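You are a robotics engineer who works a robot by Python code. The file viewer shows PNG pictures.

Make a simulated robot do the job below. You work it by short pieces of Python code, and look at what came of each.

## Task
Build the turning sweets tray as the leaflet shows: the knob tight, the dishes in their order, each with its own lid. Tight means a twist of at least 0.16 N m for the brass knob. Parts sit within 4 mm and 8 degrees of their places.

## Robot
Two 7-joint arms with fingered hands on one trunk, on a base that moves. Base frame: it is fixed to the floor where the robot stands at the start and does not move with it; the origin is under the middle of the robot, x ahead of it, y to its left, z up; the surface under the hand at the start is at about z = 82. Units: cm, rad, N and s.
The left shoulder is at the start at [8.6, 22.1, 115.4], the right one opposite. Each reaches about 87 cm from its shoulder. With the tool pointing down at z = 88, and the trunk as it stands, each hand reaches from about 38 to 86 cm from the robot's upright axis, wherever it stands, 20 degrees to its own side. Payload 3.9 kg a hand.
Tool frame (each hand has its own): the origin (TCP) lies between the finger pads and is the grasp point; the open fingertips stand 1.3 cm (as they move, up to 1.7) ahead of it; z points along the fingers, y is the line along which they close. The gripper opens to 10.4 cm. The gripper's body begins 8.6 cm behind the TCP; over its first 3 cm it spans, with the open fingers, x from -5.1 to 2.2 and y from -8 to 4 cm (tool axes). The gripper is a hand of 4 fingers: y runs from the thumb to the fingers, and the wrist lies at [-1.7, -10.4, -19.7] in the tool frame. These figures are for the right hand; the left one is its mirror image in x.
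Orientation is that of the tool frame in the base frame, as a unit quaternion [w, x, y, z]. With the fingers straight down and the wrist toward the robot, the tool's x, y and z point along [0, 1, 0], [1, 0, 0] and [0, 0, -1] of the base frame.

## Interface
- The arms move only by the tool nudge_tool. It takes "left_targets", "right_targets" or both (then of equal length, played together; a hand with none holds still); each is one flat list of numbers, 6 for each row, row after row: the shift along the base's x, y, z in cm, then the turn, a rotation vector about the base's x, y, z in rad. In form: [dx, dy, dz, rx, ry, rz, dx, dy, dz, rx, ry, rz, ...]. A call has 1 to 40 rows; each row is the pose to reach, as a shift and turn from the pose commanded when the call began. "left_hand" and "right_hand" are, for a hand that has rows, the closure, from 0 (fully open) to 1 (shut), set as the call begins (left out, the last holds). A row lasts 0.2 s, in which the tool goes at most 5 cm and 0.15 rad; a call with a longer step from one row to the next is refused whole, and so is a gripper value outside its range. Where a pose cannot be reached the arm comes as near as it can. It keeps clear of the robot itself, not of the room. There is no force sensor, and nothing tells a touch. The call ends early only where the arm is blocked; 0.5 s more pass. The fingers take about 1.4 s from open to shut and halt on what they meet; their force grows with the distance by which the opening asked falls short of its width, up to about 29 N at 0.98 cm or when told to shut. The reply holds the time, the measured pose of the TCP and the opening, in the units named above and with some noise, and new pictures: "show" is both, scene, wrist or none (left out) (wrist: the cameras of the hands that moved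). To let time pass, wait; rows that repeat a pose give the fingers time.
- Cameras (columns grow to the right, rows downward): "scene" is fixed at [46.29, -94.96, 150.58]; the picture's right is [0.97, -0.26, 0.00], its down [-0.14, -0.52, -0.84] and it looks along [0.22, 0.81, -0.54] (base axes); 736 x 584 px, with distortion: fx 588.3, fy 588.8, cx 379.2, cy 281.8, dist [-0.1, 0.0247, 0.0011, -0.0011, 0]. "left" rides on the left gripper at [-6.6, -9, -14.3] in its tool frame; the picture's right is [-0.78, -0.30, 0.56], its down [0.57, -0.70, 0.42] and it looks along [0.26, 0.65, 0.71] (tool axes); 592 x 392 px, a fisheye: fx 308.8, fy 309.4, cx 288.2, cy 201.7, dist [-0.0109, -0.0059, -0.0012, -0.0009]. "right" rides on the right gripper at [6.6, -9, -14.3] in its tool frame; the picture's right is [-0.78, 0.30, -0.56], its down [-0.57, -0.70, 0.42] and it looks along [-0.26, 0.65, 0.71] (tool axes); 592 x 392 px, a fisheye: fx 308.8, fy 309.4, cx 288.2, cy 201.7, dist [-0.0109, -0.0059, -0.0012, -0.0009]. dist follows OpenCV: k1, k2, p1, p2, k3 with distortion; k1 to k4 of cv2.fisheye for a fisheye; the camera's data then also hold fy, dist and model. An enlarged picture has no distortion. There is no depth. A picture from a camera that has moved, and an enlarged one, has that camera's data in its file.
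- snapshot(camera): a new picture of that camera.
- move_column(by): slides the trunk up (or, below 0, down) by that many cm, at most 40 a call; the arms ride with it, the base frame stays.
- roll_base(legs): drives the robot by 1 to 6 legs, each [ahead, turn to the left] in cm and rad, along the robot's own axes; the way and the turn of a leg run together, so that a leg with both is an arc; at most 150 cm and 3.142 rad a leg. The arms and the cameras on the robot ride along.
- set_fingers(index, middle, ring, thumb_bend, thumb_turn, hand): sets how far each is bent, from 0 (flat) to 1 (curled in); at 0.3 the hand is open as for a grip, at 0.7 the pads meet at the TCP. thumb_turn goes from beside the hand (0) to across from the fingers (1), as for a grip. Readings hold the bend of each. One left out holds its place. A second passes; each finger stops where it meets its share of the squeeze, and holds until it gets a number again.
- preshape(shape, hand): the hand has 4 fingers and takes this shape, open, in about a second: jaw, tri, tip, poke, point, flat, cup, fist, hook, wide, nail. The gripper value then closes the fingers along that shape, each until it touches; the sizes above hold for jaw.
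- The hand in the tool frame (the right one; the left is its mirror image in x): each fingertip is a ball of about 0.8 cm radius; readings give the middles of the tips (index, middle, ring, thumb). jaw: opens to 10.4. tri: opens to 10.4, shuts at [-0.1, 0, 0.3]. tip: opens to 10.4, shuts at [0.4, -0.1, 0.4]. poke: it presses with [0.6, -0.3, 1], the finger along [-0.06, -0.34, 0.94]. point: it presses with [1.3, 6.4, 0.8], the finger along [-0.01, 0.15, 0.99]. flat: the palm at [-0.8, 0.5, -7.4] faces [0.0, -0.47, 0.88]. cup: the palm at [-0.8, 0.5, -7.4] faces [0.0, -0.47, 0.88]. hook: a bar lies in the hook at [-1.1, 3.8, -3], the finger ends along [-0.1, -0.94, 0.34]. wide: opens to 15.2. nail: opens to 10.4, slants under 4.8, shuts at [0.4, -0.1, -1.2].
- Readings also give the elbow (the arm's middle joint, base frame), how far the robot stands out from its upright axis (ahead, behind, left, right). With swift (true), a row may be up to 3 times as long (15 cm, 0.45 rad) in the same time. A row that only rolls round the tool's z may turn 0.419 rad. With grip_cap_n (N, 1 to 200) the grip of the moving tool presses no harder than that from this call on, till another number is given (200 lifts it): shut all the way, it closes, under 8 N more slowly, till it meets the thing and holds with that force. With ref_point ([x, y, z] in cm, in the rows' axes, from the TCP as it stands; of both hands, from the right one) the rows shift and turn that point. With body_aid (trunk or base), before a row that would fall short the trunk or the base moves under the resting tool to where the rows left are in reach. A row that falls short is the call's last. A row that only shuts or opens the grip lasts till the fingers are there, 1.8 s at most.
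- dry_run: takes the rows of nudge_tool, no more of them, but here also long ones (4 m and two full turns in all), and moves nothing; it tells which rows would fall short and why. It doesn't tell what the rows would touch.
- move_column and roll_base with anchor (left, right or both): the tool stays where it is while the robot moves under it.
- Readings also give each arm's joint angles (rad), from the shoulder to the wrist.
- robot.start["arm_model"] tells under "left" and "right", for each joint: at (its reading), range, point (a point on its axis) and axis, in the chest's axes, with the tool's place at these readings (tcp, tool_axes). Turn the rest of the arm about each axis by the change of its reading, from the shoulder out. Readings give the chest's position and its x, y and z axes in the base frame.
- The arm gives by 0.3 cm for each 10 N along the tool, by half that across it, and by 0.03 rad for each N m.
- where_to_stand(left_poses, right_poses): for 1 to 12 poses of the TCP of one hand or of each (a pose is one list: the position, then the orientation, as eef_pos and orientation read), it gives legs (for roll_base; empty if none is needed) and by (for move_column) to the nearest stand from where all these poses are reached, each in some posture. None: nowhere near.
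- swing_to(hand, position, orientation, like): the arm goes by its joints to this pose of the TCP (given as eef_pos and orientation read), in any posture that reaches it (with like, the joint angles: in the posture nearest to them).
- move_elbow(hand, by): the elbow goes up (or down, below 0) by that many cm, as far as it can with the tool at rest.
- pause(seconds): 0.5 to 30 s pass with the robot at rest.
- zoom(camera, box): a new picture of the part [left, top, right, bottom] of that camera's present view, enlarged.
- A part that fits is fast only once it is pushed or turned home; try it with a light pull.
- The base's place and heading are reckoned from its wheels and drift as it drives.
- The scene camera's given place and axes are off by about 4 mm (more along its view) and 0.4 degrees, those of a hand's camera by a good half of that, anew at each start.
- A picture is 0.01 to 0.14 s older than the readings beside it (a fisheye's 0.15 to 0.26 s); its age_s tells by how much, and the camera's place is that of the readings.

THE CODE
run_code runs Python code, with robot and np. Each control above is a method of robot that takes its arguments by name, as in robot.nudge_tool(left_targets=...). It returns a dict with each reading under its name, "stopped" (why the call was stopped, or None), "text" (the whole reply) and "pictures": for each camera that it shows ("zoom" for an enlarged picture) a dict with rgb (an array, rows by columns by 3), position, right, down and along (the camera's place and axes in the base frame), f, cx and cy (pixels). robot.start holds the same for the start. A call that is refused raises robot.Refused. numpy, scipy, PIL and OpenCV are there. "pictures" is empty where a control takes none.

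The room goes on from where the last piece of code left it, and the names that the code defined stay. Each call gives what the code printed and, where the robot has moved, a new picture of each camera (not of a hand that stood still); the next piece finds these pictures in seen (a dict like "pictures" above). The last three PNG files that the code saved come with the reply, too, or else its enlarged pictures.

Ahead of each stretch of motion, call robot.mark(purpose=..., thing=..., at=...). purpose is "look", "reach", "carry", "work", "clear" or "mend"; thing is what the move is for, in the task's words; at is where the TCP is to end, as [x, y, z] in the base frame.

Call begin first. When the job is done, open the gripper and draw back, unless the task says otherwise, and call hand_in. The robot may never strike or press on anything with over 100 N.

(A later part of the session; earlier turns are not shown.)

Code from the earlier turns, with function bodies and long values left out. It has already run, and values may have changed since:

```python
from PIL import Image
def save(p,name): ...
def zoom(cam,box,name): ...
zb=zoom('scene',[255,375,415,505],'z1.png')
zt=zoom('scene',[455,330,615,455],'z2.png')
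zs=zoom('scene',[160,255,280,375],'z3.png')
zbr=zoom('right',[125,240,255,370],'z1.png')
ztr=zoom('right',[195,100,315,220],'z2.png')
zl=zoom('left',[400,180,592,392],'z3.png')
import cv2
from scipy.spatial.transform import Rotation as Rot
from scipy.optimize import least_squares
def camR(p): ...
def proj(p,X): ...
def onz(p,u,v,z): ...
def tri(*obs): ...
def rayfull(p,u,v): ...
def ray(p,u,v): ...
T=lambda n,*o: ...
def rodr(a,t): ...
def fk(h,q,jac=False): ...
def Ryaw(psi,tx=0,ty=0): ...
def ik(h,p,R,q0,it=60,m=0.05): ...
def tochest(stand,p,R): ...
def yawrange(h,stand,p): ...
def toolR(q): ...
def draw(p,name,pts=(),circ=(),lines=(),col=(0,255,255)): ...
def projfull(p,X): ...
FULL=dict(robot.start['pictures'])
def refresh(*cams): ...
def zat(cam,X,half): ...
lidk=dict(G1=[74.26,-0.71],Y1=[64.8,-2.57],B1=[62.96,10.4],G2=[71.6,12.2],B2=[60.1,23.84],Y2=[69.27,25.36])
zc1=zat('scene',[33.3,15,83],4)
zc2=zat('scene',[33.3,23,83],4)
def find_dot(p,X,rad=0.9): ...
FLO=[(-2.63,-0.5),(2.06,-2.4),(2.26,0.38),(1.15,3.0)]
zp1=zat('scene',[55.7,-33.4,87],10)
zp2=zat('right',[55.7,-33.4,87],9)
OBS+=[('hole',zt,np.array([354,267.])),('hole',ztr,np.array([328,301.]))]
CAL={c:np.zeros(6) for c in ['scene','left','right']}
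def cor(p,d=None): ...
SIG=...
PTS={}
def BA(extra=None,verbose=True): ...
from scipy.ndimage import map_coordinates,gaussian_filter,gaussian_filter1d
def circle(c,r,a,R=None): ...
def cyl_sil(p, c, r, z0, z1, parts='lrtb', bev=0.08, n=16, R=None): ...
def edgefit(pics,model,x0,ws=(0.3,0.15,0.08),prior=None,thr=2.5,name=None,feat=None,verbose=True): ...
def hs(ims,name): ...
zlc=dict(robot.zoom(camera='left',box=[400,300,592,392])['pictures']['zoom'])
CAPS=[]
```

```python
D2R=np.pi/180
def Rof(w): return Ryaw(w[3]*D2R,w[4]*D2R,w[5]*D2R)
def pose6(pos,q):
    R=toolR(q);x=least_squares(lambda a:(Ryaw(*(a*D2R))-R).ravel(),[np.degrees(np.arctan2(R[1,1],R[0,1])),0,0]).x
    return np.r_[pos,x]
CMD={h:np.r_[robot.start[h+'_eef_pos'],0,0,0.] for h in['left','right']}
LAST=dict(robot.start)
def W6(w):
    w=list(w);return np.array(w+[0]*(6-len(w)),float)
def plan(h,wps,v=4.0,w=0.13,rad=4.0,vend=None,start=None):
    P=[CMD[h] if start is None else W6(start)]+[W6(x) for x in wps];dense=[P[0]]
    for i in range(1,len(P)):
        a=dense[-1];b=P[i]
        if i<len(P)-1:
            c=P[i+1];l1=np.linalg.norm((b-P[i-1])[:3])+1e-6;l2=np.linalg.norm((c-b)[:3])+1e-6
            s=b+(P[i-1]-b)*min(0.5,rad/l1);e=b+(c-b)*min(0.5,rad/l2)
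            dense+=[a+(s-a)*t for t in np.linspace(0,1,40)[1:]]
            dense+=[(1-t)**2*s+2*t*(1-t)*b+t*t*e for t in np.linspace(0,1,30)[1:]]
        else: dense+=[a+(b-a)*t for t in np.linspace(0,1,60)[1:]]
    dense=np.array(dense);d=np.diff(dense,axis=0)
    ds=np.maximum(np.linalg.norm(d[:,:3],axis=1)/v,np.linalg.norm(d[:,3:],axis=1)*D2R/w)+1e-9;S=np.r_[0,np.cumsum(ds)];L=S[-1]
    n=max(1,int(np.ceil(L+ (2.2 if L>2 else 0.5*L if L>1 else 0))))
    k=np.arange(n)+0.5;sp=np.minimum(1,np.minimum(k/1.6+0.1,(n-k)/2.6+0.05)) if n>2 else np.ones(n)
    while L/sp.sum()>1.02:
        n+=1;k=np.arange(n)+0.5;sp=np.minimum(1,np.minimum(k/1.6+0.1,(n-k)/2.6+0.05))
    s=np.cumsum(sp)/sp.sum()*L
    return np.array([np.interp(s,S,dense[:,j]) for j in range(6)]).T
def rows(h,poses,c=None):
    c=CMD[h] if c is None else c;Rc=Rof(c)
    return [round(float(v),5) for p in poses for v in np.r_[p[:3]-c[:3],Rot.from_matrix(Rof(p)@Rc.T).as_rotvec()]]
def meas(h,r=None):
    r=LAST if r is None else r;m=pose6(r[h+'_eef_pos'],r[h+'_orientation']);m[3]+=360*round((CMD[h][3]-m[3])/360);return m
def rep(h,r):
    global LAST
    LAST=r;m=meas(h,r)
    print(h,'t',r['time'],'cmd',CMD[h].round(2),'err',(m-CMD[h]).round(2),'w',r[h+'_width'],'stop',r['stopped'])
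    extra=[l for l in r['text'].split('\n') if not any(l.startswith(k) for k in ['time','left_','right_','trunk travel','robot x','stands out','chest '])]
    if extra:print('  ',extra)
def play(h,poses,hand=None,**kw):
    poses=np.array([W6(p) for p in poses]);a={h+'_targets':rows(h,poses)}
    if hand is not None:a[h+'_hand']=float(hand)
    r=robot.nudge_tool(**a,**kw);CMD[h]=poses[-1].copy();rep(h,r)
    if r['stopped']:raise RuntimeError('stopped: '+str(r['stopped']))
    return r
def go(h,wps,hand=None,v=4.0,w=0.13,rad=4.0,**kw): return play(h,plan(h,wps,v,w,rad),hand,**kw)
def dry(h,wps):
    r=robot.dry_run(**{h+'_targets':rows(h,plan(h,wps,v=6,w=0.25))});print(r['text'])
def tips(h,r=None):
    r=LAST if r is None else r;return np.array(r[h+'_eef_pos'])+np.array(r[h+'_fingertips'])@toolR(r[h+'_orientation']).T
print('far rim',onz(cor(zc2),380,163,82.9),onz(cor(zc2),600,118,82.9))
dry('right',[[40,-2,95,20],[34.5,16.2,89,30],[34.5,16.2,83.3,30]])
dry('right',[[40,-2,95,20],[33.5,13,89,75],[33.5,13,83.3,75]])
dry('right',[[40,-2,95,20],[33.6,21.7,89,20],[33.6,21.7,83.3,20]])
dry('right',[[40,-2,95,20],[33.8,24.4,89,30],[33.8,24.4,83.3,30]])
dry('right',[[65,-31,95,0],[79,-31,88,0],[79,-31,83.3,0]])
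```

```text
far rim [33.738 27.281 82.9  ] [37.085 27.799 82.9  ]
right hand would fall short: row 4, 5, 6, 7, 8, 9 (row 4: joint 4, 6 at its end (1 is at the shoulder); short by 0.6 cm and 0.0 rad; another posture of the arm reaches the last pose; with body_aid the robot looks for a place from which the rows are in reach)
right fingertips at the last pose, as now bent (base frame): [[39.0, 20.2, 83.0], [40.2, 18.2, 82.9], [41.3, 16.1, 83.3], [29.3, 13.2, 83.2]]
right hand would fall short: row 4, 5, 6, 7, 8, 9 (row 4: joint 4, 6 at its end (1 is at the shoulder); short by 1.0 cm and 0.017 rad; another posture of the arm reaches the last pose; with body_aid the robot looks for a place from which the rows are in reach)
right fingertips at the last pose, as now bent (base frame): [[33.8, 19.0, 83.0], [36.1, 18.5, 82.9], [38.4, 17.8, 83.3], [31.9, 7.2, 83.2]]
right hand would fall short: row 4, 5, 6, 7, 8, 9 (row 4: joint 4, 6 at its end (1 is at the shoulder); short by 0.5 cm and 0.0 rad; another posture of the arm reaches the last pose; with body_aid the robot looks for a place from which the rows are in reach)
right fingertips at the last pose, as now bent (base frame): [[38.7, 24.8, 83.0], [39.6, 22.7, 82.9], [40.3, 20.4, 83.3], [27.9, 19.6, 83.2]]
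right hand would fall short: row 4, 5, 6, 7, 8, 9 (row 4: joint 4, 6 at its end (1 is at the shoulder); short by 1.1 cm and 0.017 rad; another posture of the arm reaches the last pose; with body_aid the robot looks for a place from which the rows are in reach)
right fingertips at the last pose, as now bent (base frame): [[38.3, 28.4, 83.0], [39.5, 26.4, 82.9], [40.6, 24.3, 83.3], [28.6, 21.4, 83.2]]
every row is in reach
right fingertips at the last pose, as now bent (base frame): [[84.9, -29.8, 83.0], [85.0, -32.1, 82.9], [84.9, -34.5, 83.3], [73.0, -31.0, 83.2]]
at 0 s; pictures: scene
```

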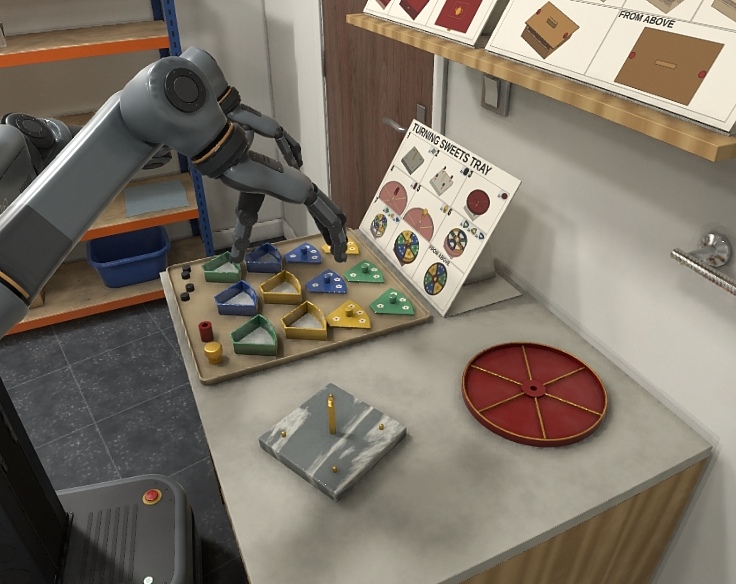

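```python
def dry(h,wps):
    r=robot.dry_run(**{h+'_targets':rows(h,plan(h,wps,v=4,w=0.2))});print(wps[-1],r['text'].split('\n')[0][:330])
for yaw in [20,30,45]:
    dry('right',[[52,-8,97,15],[42,10,91,yaw],[34.5,16.2,89,yaw],[34.5,16.2,83.3,yaw]])
dry('right',[[52,-8,97,35],[42,8,91,65],[33.5,13,89,75],[33.5,13,83.3,75]])
for yaw in [10,20,30]:
    dry('right',[[52,-8,97,15],[42,12,91,yaw],[33.6,21.7,89,yaw],[33.6,21.7,83.3,yaw]])
for yaw in [20,30,45]:
    dry('right',[[52,-8,97,15],[42,12,91,yaw],[33.8,24.4,89,yaw],[33.8,24.4,83.3,yaw]])
```

```text
[34.5, 16.2, 83.3, 20] every row is in reach
[34.5, 16.2, 83.3, 30] every row is in reach
[34.5, 16.2, 83.3, 45] every row is in reach
[33.5, 13, 83.3, 75] every row is in reach
[33.6, 21.7, 83.3, 10] every row is in reach
[33.6, 21.7, 83.3, 20] every row is in reach
[33.6, 21.7, 83.3, 30] every row is in reach
[33.8, 24.4, 83.3, 20] every row is in reach
[33.8, 24.4, 83.3, 30] every row is in reach
[33.8, 24.4, 83.3, 45] every row is in reach
at 0 s; pictures: scene
```

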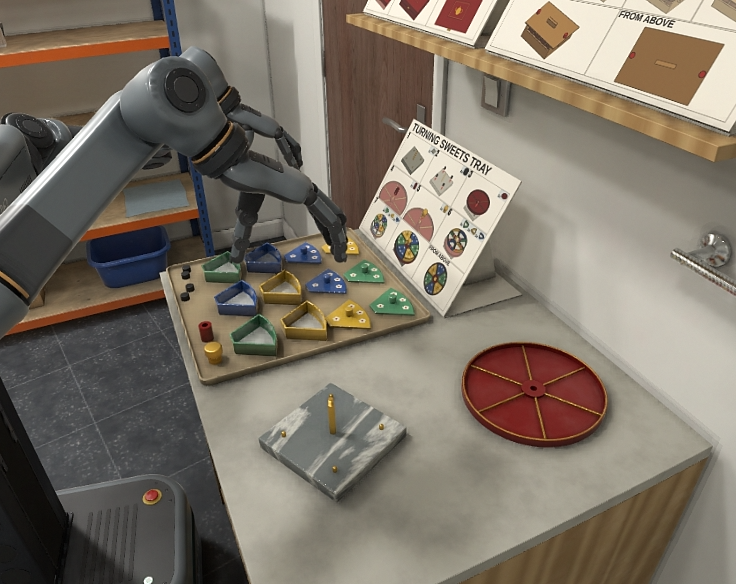

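```python
tp=tips('right',robot.start)
f1=zat('scene',tp[3],2.2);f2=zat('scene',tp[2],2.2);f3=zat('right',tp[3],2.2);f4=zat('right',tp[0],2.2)
tl=tips('left',robot.start);f5=zat('left',tl[3],2.2);f6=zat('left',tl[0],2.2)
def sph(p,c,r,a0=0,a1=360,n=60):
    c=np.array(c,float);v=c-p['position'];d=np.linalg.norm(v);v/=d;e1=np.array(p['right'])-v*(v@p['right']);e1/=np.linalg.norm(e1);e2=np.cross(v,e1)
    a=np.linspace(a0,a1,n)*D2R;rr=r*np.sqrt(1-(r/d)**2)
    return c-v*r*r/d+rr*(np.cos(a)[:,None]*e1+np.sin(a)[:,None]*e2)
def ov(p,lines,gain=1.0,col=(0,255,255)):
    im=np.clip(p['rgb']*float(gain),0,255).astype(np.uint8)
    for L in lines:cv2.polylines(im,[(proj(p,L)*16).astype(np.int32)],False,col,1,cv2.LINE_AA,4)
    return im
hs([ov(cor(f),[sph(cor(f),t,0.8) for t in tp],1.7) for f in(f1,f2)],'z1.png')
hs([ov(cor(f),[sph(cor(f),t,0.8) for t in tp],1.7) for f in(f3,f4)],'z2.png')
hs([ov(cor(f),[sph(cor(f),t,0.8) for t in tl],1.7) for f in(f5,f6)],'z3.png')
```

```text
at 0 s; pictures: z1.png, z2.png, z3.png
```

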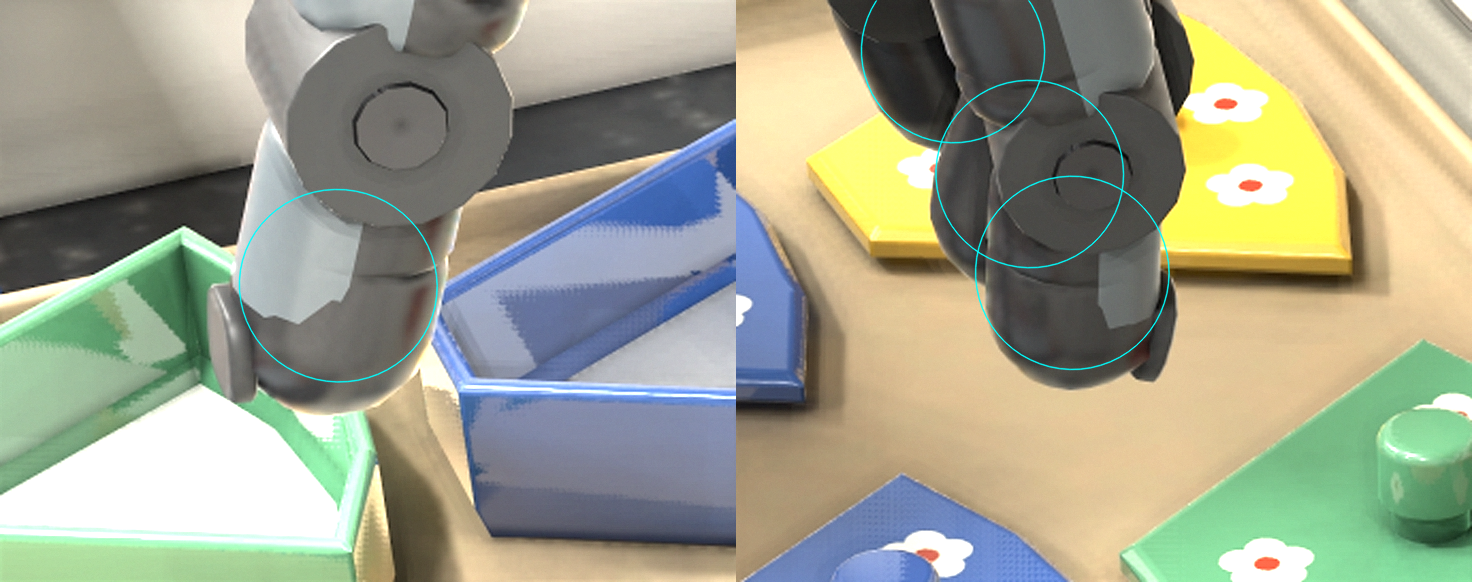

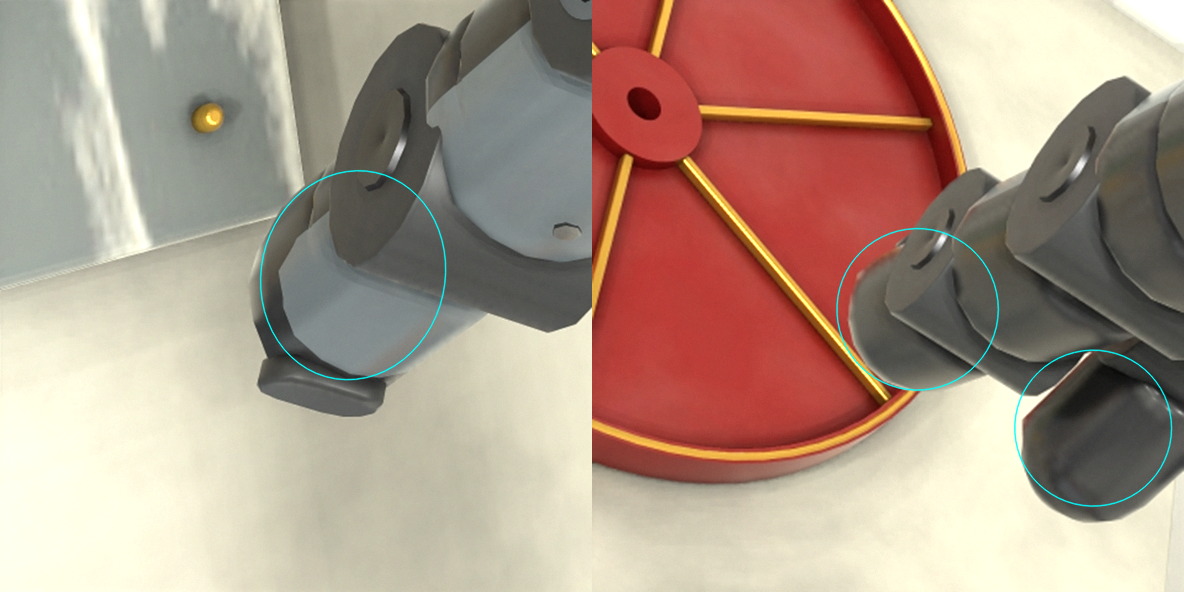

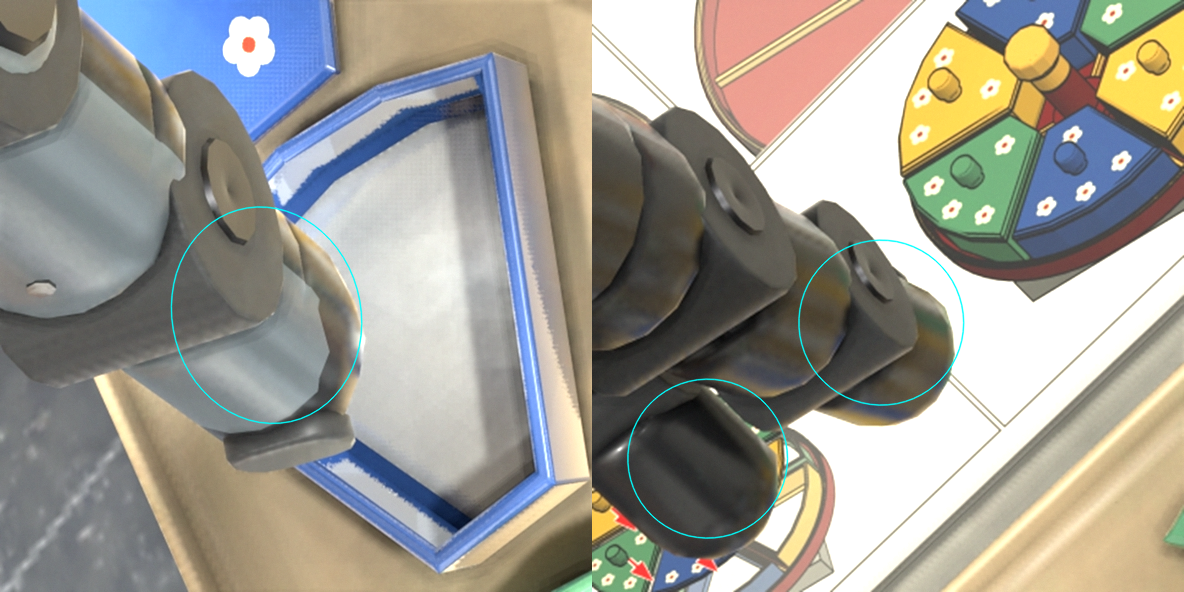

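```python
robot.mark(purpose='reach',thing='first black cap',at=[34.56,16.24,83.5])
r=robot.preshape(shape='tri',hand='right');rep('right',r);print(r['right_fingertips'],r['right_bend'])
r=go('right',[[52,-8,96,15],[42,10,91,30],[34.56,16.24,88.5,30]],hand=0.72,rad=8)
print(r['right_fingertips'],r['right_bend'],r['right_joint angles'],r['right_elbow'],r['chest position'])
```

```text
right t 0.9 cmd [ 51.9  -31.34 115.38   0.     0.     0.  ] err [-0.01  0.    0.   -0.08  0.    0.  ] w 10.36 stop None
[[1.19, 5.79, 0.34], [-1.1, 6.0, 0.37], [-3.0, -0.67, -5.11], [-0.09, -6.0, 0.09]] [0.3, 0.3, 0.93, 0.3, 0.98]
right t 4.9 cmd [34.56 16.24 88.5  30.    0.    0.  ] err [ 0.1  -0.14 -0.12 -0.   -0.04  0.16] w 2.84 stop None
   ["right joints allow a turn about the tool's z of: [1.396, -1.745]"]
[[0.91, 2.18, 0.4], [-1.1, 2.16, 0.46], [-3.03, -0.67, -5.5], [0.07, -2.3, 0.28]] [0.59, 0.59, 0.95, 0.59, 1.0] [0.984, 0.305, -1.4, 2.19, 0.367, -1.651, 1.382] [33.11, -23.71, 100.1] [0.1, 0.1, 114.7]
at 5 s; pictures: scene, right
```

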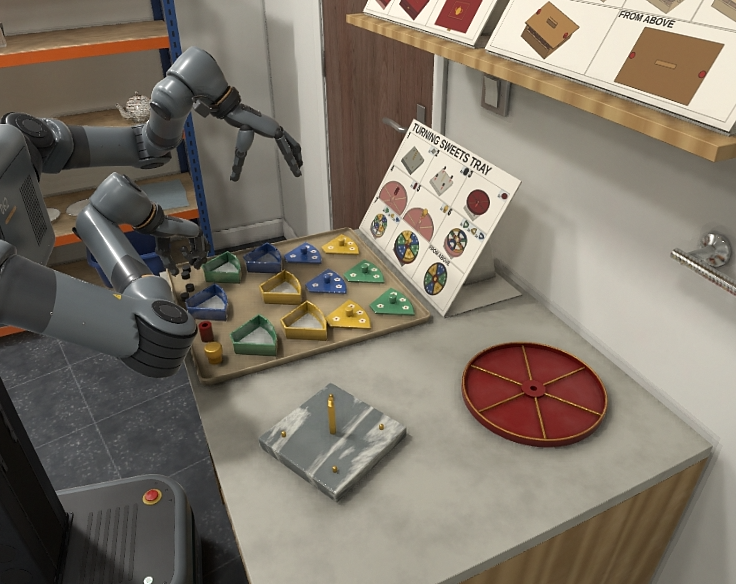

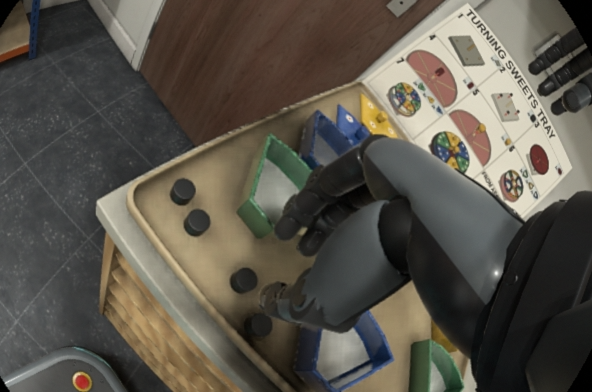

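```python
refresh('scene','right','left')
a=zoom('scene',[150,220,290,370],'z1.png');b=zoom('left',[400,180,592,392],'z2.png')
save(FULL['left'],'z3.png')
print(plan('right',[[52,-8,96,15],[42,10,91,30],[34.56,16.24,88.5,30]],rad=8,start=[51.9,-31.34,115.38,0]).round(1))
print(LAST['text'])
```

```text
z1.png (582, 736, 3) {'position': array([ 46.29, -94.96, 150.58]), 'right': array([ 0.966, -0.259,  0.   ]), 'down': array([-0.139, -0.519, -0.844]), 'along': array([ 0.218,  0.815, -0.537]), 'f': 2249.5, 'cx': 983.8, 'cy': 240.1, 'age_s': 0.031}
z2.png (592, 592, 3) {'position': array([ 44.17,   7.53, 121.9 ]), 'right': array([-0.297, -0.776, -0.556]), 'down': array([-0.701,  0.573, -0.425]), 'along': array([ 0.648,  0.264, -0.715]), 'f': 262.3, 'cx': 29.2, 'cy': 29.2, 'age_s': 0.237}
[[ 51.9 -30.2 114.4   0.8   0.    0. ]
 [ 51.9 -27.3 112.    2.6   0.    0. ]
 [ 51.9 -24.4 109.6   4.5   0.    0. ]
 [ 51.9 -21.5 107.2   6.3   0.    0. ]
 [ 52.  -18.6 104.8   8.2   0.    0. ]
 [ 52.  -15.8 102.5  10.    0.    0. ]
 [ 51.9 -12.9 100.1  11.9   0.    0. ]
 [ 51.5  -9.8  98.   14.    0.    0. ]
 [ 50.7  -6.6  96.2  16.3   0.    0. ]
 [ 49.4  -3.4  94.8  18.8   0.    0. ]
 [ 47.7  -0.2  93.8  21.5   0.    0. ]
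 [ 45.9   2.9  93.   24.1   0.    0. ]
 [ 44.1   6.1  92.1  26.6   0.    0. ]
 [ 42.    9.1  91.2  28.6   0.    0. ]
 [ 39.7  11.8  90.2  29.8   0.    0. ]
 [ 37.   14.2  89.3  30.    0.    0. ]
 [ 35.2  15.7  88.7  30.    0.    0. ]
 [ 34.6  16.2  88.5  30.    0.    0. ]]
time: 4.9
left_eef_pos: [53.27, 13.99, 107.61]
left_orientation: [0.0, 0.708, 0.706, 0.0]
left_width: 10.35
left_shape: jaw
left_bend: [0.3, 0.3, 0.3, 0.3, 0.98]
left_fingertips: [[-1.22, 5.87, 0.24], [1.12, 5.97, 0.39], [3.47, 5.93, 0.0], [-0.02, -6.02, 0.05]]
left_joint angles: [0.866, 0.899, -0.473, 2.265, 0.883, -1.868, 1.07]
left_elbow: [29.16, 40.47, 107.04]
right_eef_pos: [34.66, 16.1, 88.38]
right_orientation: [-0.001, 0.5, 0.866, 0.001]
right_width: 2.84
right_shape: tri
right_bend: [0.59, 0.59, 0.95, 0.59, 1.0]
right_fingertips: [[0.91, 2.18, 0.4], [-1.1, 2.16, 0.46], [-3.03, -0.67, -5.5], [0.07, -2.3, 0.28]]
right_joint angles: [0.984, 0.305, -1.4, 2.19, 0.367, -1.651, 1.382]
right_elbow: [33.11, -23.71, 100.1]
right joints allow a turn about the tool's z of: [1.396, -1.745]
trunk travel left (down, up): [-60.0, 34.0]
robot x, y, heading: [0.26, -0.48, -0.002]
stands out: [61.0, 23.5, 48.4, 30.7]
chest position: [0.1, 0.1, 114.7]
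chest axes: [[1.0, 0.0, -0.0001], [0.0, 1.0, -0.0002], [0.0001, 0.0002, 1.0]]
at 5 s; pictures: z1.png, z2.png, z3.png
```

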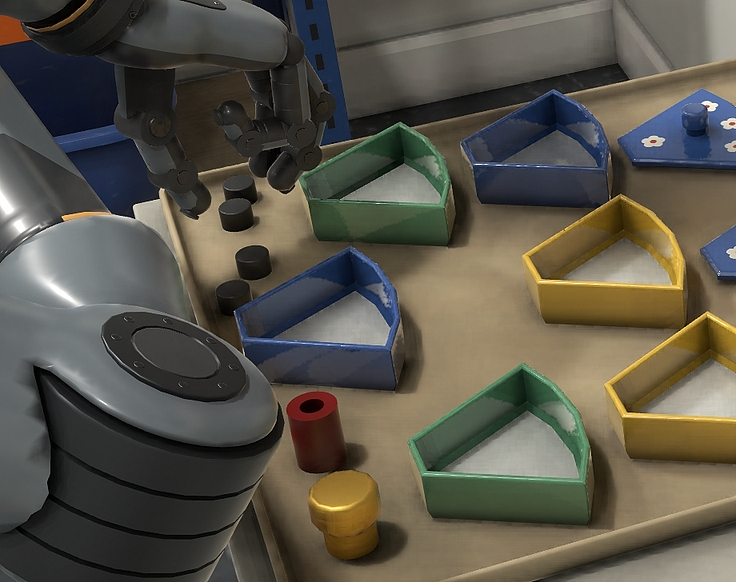

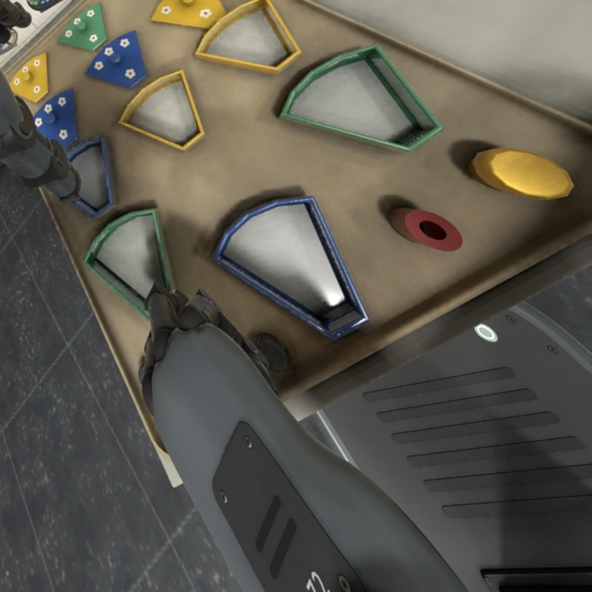

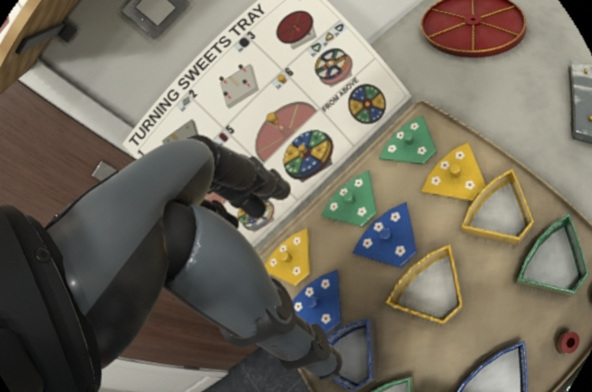

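```python
def state(h):
    global LAST
    r=robot.snapshot(camera=h);LAST=r;FULL[h]=r['pictures'][h];m=meas(h,r);print('t',r['time'],'err',(m-CMD[h]).round(2),r[h+'_width'],r[h+'_fingertips']);return m
state('right')
def unproj(p,X):return proj(p,X)
capobs=[]
for i,x in enumerate(CAPS):
    X=[x[0],x[1],82.7]
    z=zat('right',X,2.5);zc=cor(z)
    # direction-only fit: slide the cap in the picture plane
    r_,d_=np.array(zc['right']),np.array(zc['down'])
    def m(p,y):
        c=np.array(X)+y[0]*r_+y[1]*d_
        return cyl_sil(p,c[:2],y[2],c[2]-0.61,c[2]+0.61,'lrtb' if i else 'lb')
    y=edgefit([zc],m,[0,0,0.9],ws=(0.4,0.2,0.08),name='z%d.png'%(i%3+1),prior=lambda y:[(y[2]-0.9)/0.05])
    capobs.append((z,proj(zc,np.array(X)+y[0]*r_+y[1]*d_)))
    print(i,onz(zc,*capobs[-1][1],82.71),x[:2])
```

```text
Traceback (most recent call last):
  File "code23", line 5, in <module>
    state('right')
    ~~~~~^^^^^^^^^
  File "code23", line 4, in state
    r=robot.snapshot(camera=h);LAST=r;FULL[h]=r['pictures'][h];m=meas(h,r);print('t',r['time'],'err',(m-CMD[h]).round(2),r[h+'_width'],r[h+'_fingertips']);return m
                                                                 ~~~~^^^^^
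  File "code18", line 33, in meas
    r=LAST if r is None else r;m=pose6(r[h+'_eef_pos'],r[h+'_orientation']);m[3]+=360*round((CMD[h][3]-m[3])/360);return m
                                       ~^^^^^^^^^^^^^^
KeyError: 'right_eef_pos'
at 5 s; pictures: none, as the robot has not moved
```

```python
MOUNT={}
for h in['left','right']:
    p=robot.start['pictures'][h];Rt=Ryaw(0);Rt=toolR(robot.start[h+'_orientation'])
    MOUNT[h]=(Rt.T@(p['position']-np.array(robot.start[h+'_eef_pos'])),Rt.T@camR(p));print(MOUNT[h][0])
def toolof(p):
    t,R=MOUNT[p['cam']];Rt=camR(p)@R.T;return np.array(p['position'])-Rt@t,Rt
def state(h):
    FULL[h]=dict(robot.snapshot(camera=h)['pictures'][h]);FULL[h]['cam']=h
    pos,R=toolof(FULL[h]);q=Rot.from_matrix(R).as_quat();m=pose6(pos,[q[3],*q[:3]]);m[3]+=360*round((CMD[h][3]-m[3])/360)
    print('err',(m-CMD[h]).round(2));return m
state('right')
capobs=[]
for i,x in enumerate(CAPS):
    X=[x[0],x[1],82.7]
    z=zat('right',X,2.5);zc=cor(z)
    r_,d_=np.array(zc['right']),np.array(zc['down'])
    def m(p,y):
        c=np.array(X)+y[0]*r_+y[1]*d_
        return cyl_sil(p,c[:2],y[2],c[2]-0.61,c[2]+0.61,'lrtb' if i else 'lb')
    y=edgefit([zc],m,[0,0,0.9],ws=(0.4,0.2,0.08),name='z%d.png'%(i%3+1),prior=lambda y:[(y[2]-0.9)/0.05])
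    capobs.append((z,proj(zc,np.array(X)+y[0]*r_+y[1]*d_)))
    print(i,onz(zc,*capobs[-1][1],82.71),x[:2])
```

```text
[ -6.486  -9.082 -14.29 ]
[  6.477  -9.119 -14.4  ]
err [ 0.04 -0.09  0.01 -0.07 -0.21  0.19]
fit [-0.041 -0.014  0.924] n [48] med 0.011
0 [33.524 12.913 82.71 ] [33.559 12.873]
fit [-0.037 -0.035  0.91 ] n [96] med 0.005
1 [34.535 16.29  82.71 ] [34.556 16.24 ]
fit [-0.038 -0.062  0.916] n [96] med 0.005
2 [33.594 21.745 82.71 ] [33.601 21.673]
fit [-0.01  -0.032  0.914] n [96] med 0.006
3 [33.787 24.415 82.71 ] [33.784 24.384]
at 5 s; pictures: z2.png, z3.png, z1.png
```

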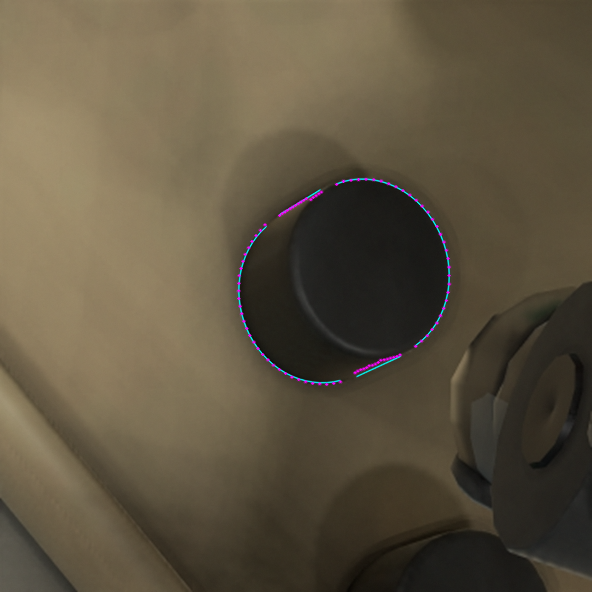

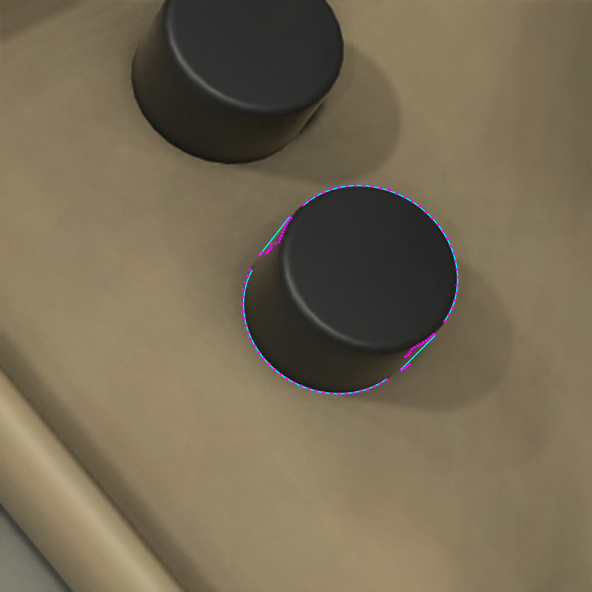

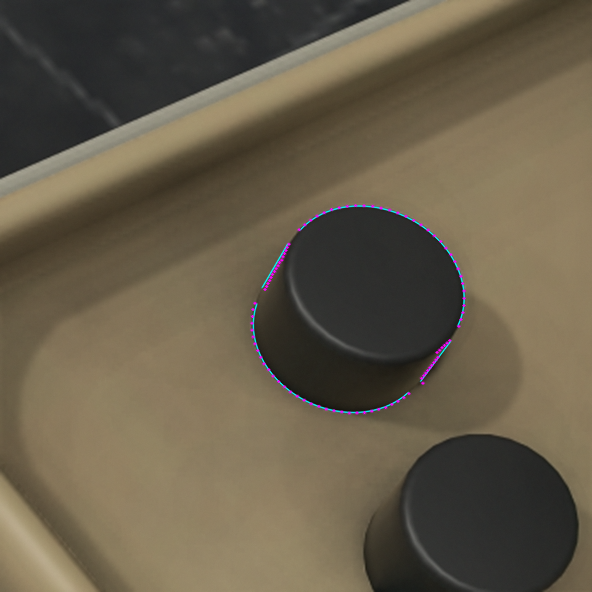

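```python
def tcp_for(X,yaw,off,z): 
    o=Ryaw(yaw*D2R)@np.array([off[0],off[1],0]);return [X[0]-o[0],X[1]-o[1],z,yaw]
def grip(h,c,n=1,**kw):
    r=play(h,[CMD[h]]*n,hand=c,**kw);print('   tips',r[h+'_fingertips']);return r
g=tcp_for([34.54,16.28],30,(-0.07,0.16),83.52)
go('right',[[g[0],g[1],85.5,30],g],hand=0.775,v=2.0,rad=1)
print(LAST['right_fingertips'])
refresh('scene','right')
a=zat('scene',[34.5,16.2,83],3.5);b=zat('right',[34.5,16.2,83],3.5)
hs([ov(cor(f),[sph(cor(f),t,0.8) for t in tips('right')],1.6) for f in(a,b)],'z1.png')
```

```text
right t 6.4 cmd [34.37 16.26 83.52 30.    0.    0.  ] err [ 0.01  0.11  0.23 -0.   -0.3   0.17] w 2.26 stop None
   ["right joints allow a turn about the tool's z of: [1.396, -4.363]"]
[[0.8, 1.99, 0.36], [-1.06, 1.93, 0.3], [-3.03, -0.67, -5.5], [0.04, -1.78, 0.11]]
at 6 s; pictures: scene, right, z1.png
```

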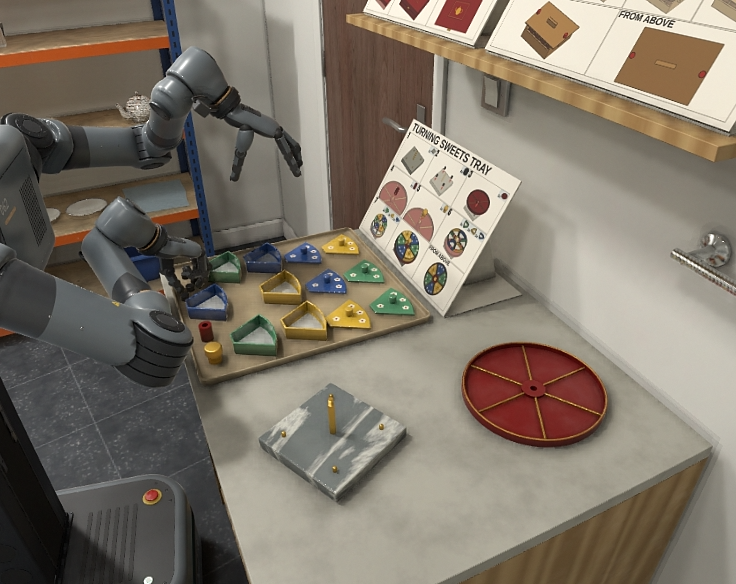

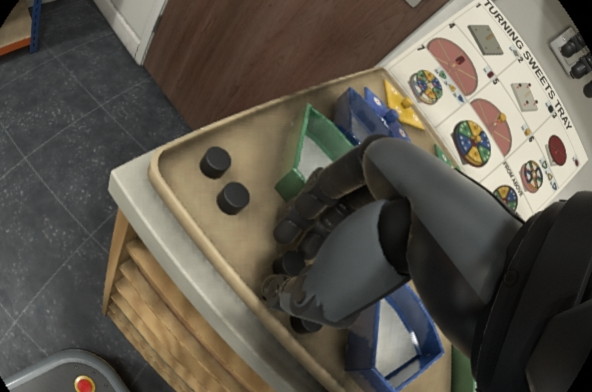

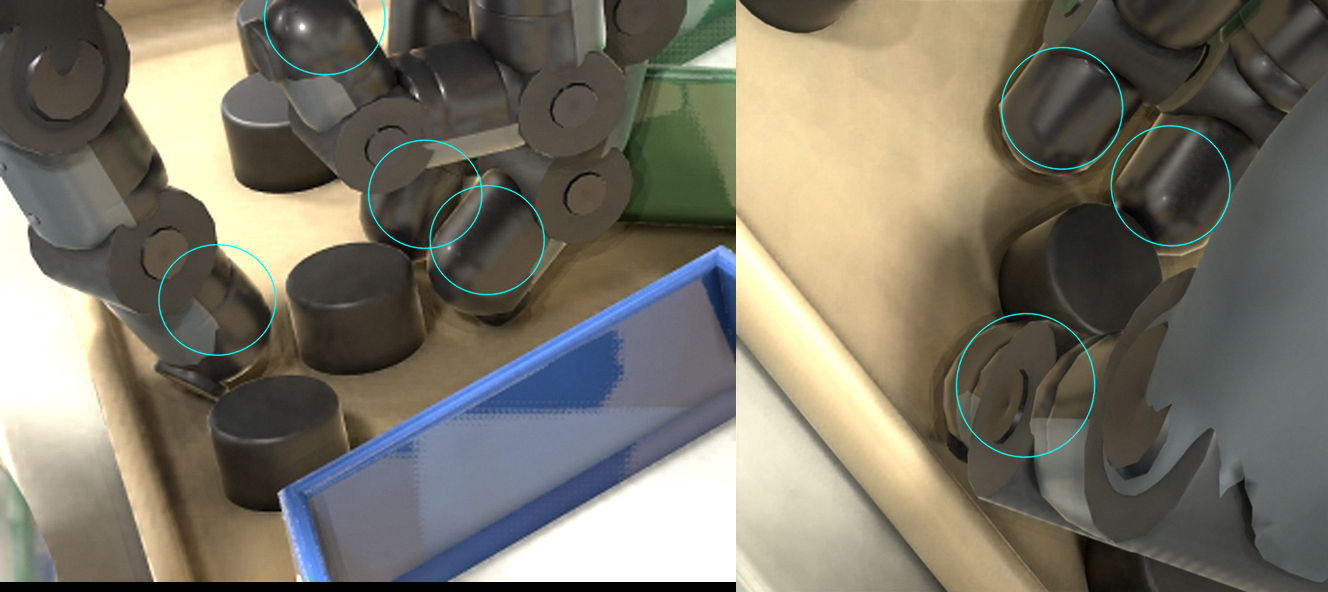

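```python
state('right')
g2=CMD['right'].copy();g2[2]=83.82
r=play('right',[g2,g2,g2],hand=1.0,grip_cap_n=12);print(r['right_fingertips'])
refresh('scene','right');state('right')
a=zat('scene',[34.5,16.2,83],3);b=zat('right',[34.5,16.2,83],3)
hs([ov(cor(f),[sph(cor(f),t,0.8) for t in tips('right')],1.6) for f in(a,b)],'z1.png')
```

```text
err [-0.06  0.18  0.32 -0.06 -0.34  0.25]
right t 7.5 cmd [34.37 16.26 83.82 30.    0.    0.  ] err [-0.15 -0.06  0.07 -0.   -0.2   0.11] w 0.85 stop None
   ["right joints allow a turn about the tool's z of: [1.396, -2.094]"]
[[0.79, 0.83, 0.35], [-1.05, 1.3, 0.41], [-3.03, -0.67, -5.5], [-0.02, -1.65, 0.39]]
err [-0.11  0.17  0.05  0.08 -0.22  0.22]
at 7 s; pictures: scene, right, z1.png
```

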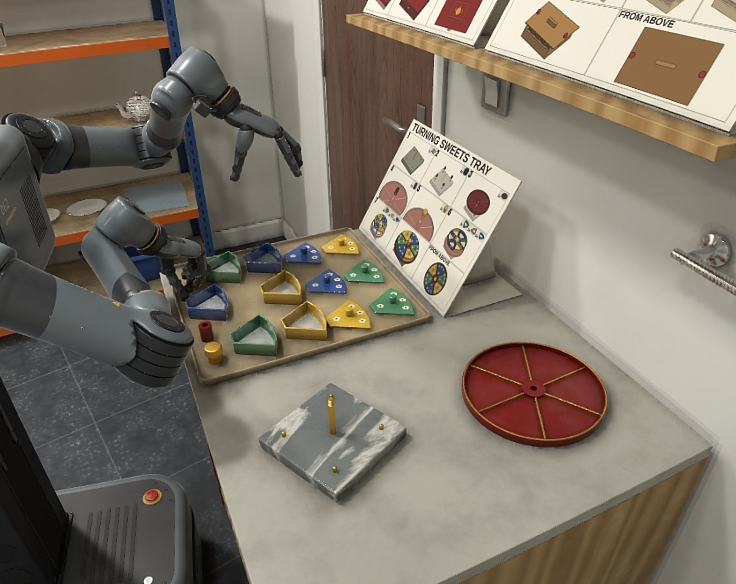

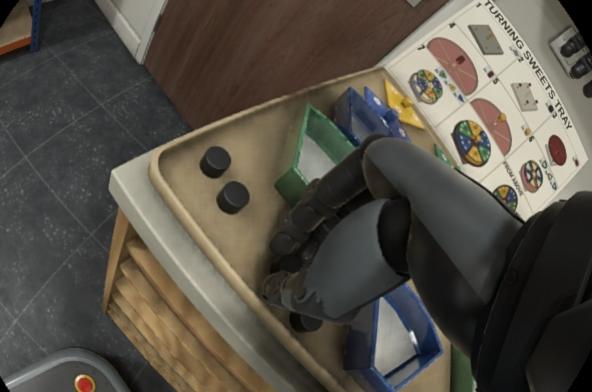

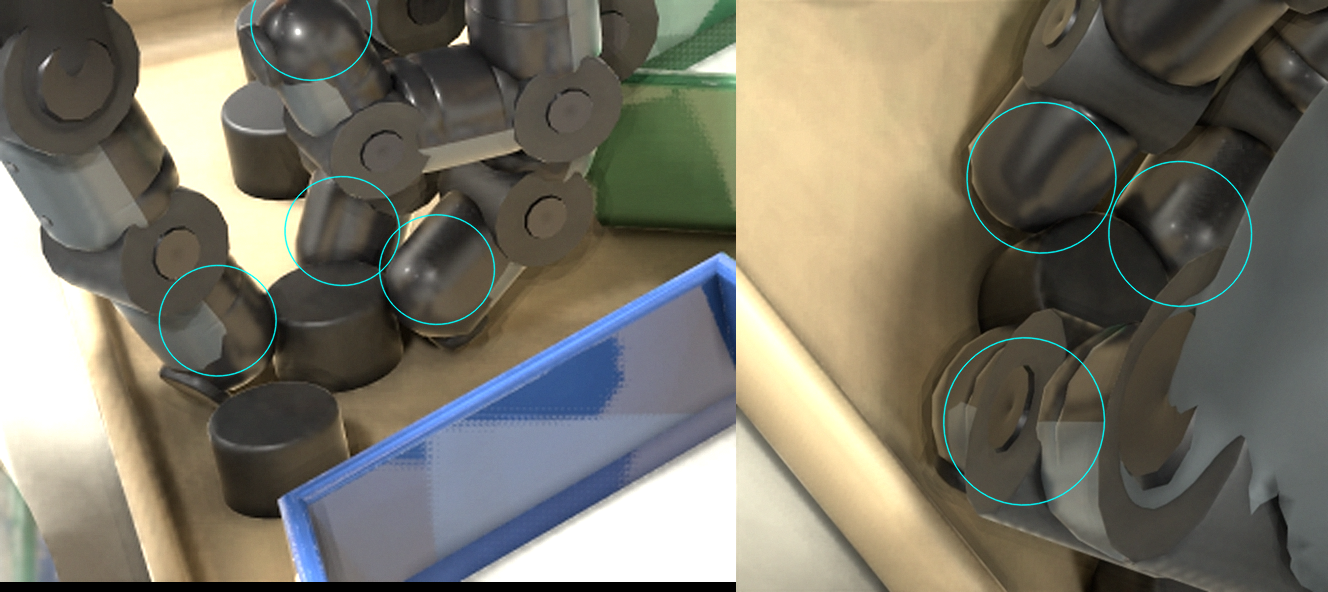

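```python
robot.mark(purpose='carry',thing='first black cap',at=[63.06,-34.32,85.6])
c=CMD['right'].copy()
r=play('right',[c+[0,0,z,0,0,0] for z in(0.4,1.2,2.6,4.2,5.0)]);print(r['right_fingertips'])
refresh('scene','right');state('right')
X=[34.4,16.0,87.8]
a=zat('scene',X,3);b=zat('right',X,3)
hs([ov(cor(f),[],1.6) for f in(a,b)],'z1.png')
```

```text
right t 9.0 cmd [34.37 16.26 88.82 30.    0.    0.  ] err [-0.07  0.03  0.25 -0.   -0.2   0.11] w 0.79 stop None
   ["right joints allow a turn about the tool's z of: [1.396, -1.745]"]
[[0.79, 0.83, 0.35], [-1.05, 1.3, 0.41], [-2.95, -0.54, -6.4], [0.02, -1.32, 0.35]]
err [-0.13  0.29  0.27  0.05 -0.08  0.1 ]
at 9 s; pictures: scene, right, z1.png
```

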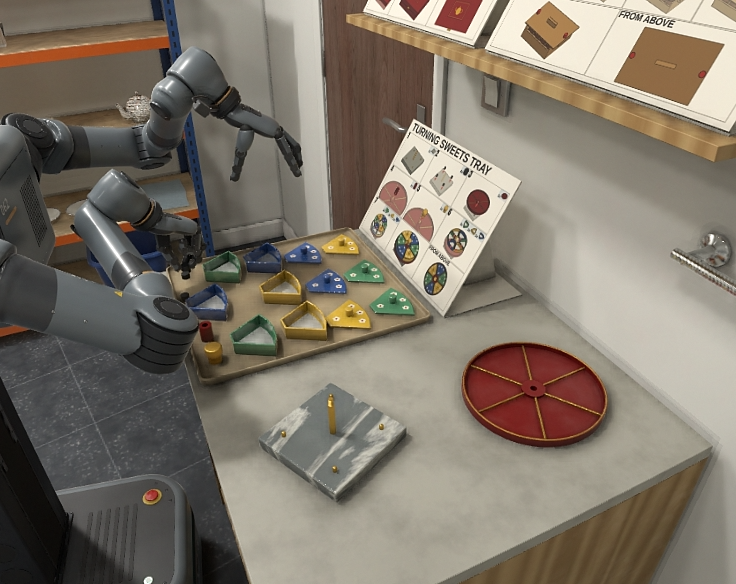

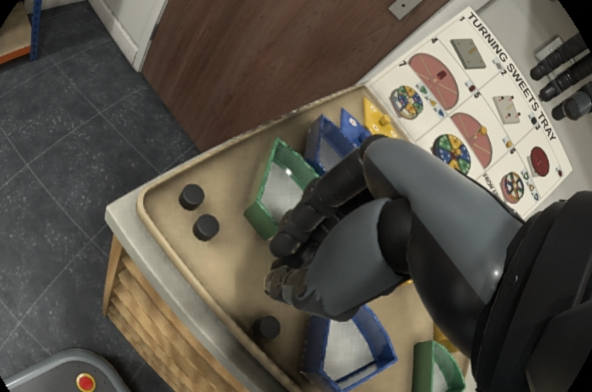

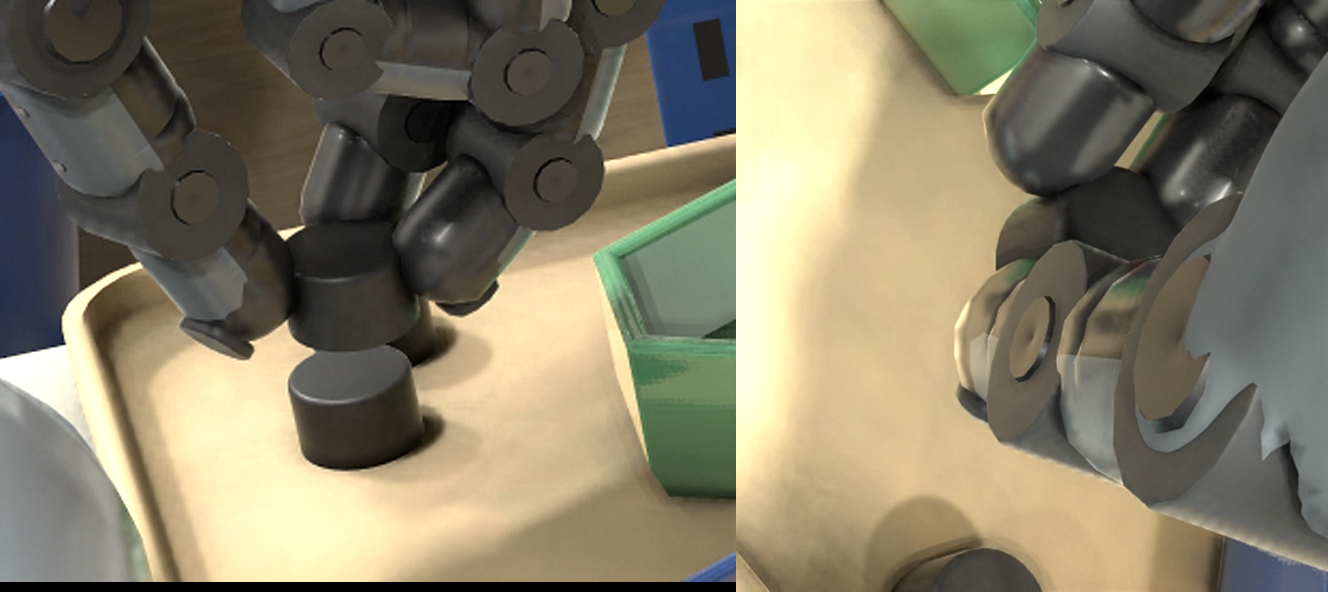

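```python
g=tcp_for(PTS['pegE'],5,(-0.35,0.05),89.8)
go('right',[[38,12,94,30],[52,-6,96,20],[62,-28,94,5],g],rad=8)
print(LAST['right_fingertips'],LAST['right_joint angles'],LAST['right_elbow'])
refresh('scene','right');state('right')
X=[63.06,-34.3,86.5]
a=zat('scene',X,4.5);b=zat('right',X,4.5)
hs([ov(cor(f),[circle(PTS['pegE'],0.2,np.linspace(0,6.3,30))],1.5) for f in(a,b)],'z1.png')
```

```text
right t 13.1 cmd [ 62.98 -33.98  89.8    5.     0.     0.  ] err [ 0.05  0.02  0.26 -0.22 -0.16 -0.01] w 0.86 stop None
   ["right joints allow a turn about the tool's z of: [2.793, -1.92]"]
[[0.69, 0.81, 0.27], [-1.04, 1.21, 0.45], [-2.99, -0.42, -6.51], [0.02, -1.32, 0.35]] [0.545, 1.26, -0.588, 1.841, 0.988, -1.021, 0.599] [19.4, -48.02, 107.99]
err [ 0.12  0.05  0.22 -0.26 -0.23  0.02]
at 13 s; pictures: scene, right, z1.png
```

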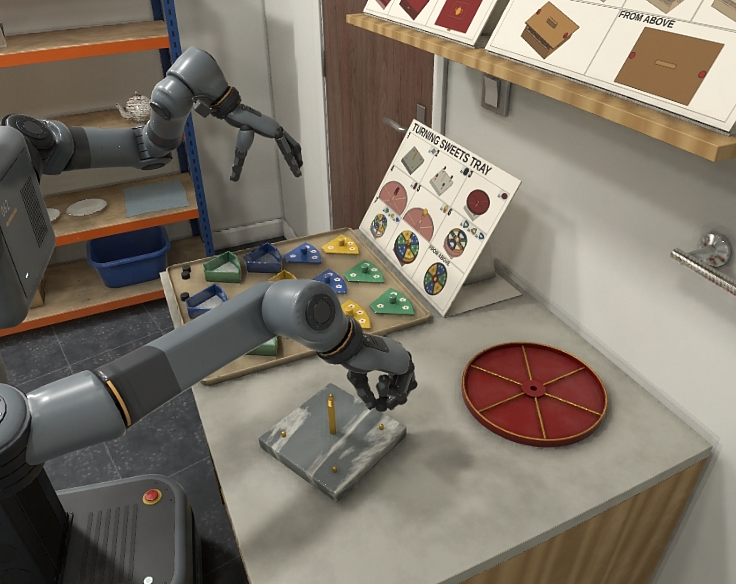

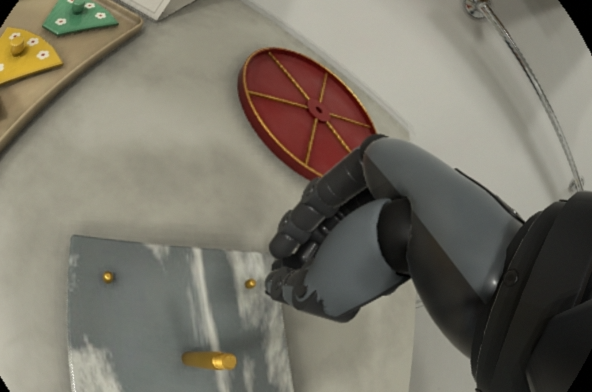

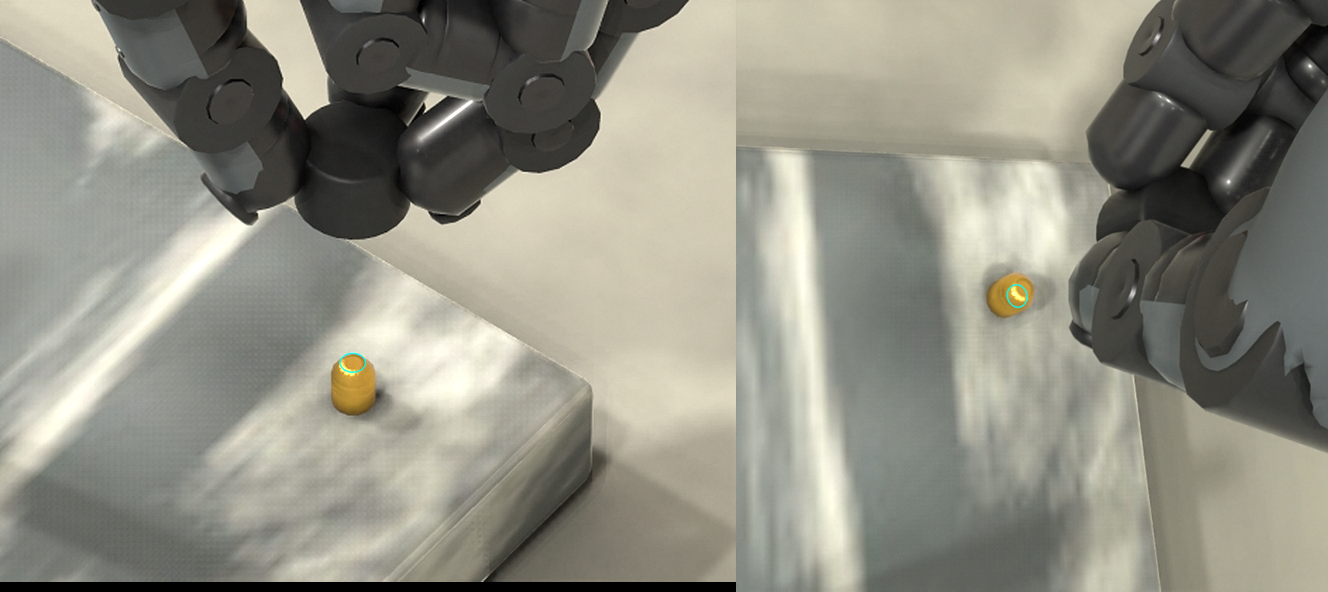

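```python
def peg_model(p,x,parts='lrb'):
    return cyl_sil(p,x[:2],x[3],x[2]-0.9,x[2]-0.25,parts,bev=0.0,n=10)+[circle([x[0],x[1],x[2]],x[4],np.arctan2(*(np.array(p['position'])-x[:3])[1::-1])+np.linspace(2.2,4.1,10))]
yel=lambda im:((im[...,0]-im[...,2])/(im.sum(-1)/3+30)*100)[...,None]
pa=zat('scene',PTS['pegE']-[0,0,.4],1.5);pb=zat('right',PTS['pegE']-[0,0,.4],1.5)
xp=edgefit([cor(pa),cor(pb)],peg_model,[*PTS['pegE'],0.35,0.2],ws=(0.12,0.06),feat=yel,name='z1.png',thr=2)
Xc=np.array([63.05,-34.3,88.9])
ca=zat('scene',Xc,2);cb=zat('right',Xc,2)
A=np.linspace(0,2*np.pi,60)
gam=lambda p,g=0.55:dict(p,rgb=(255*(p['rgb']/255.)**g).astype(np.uint8))
hs([ov(gam(cor(f)),[circle(Xc+[0,0,.6],0.9,A),circle(Xc-[0,0,.6],0.9,A)]) for f in(ca,cb)],'z2.png')
```

```text
fit [ 63.087 -34.265  84.745   0.34    0.088] n [50, 19] med 0.004
at 13 s; pictures: z1.png, z2.png
```

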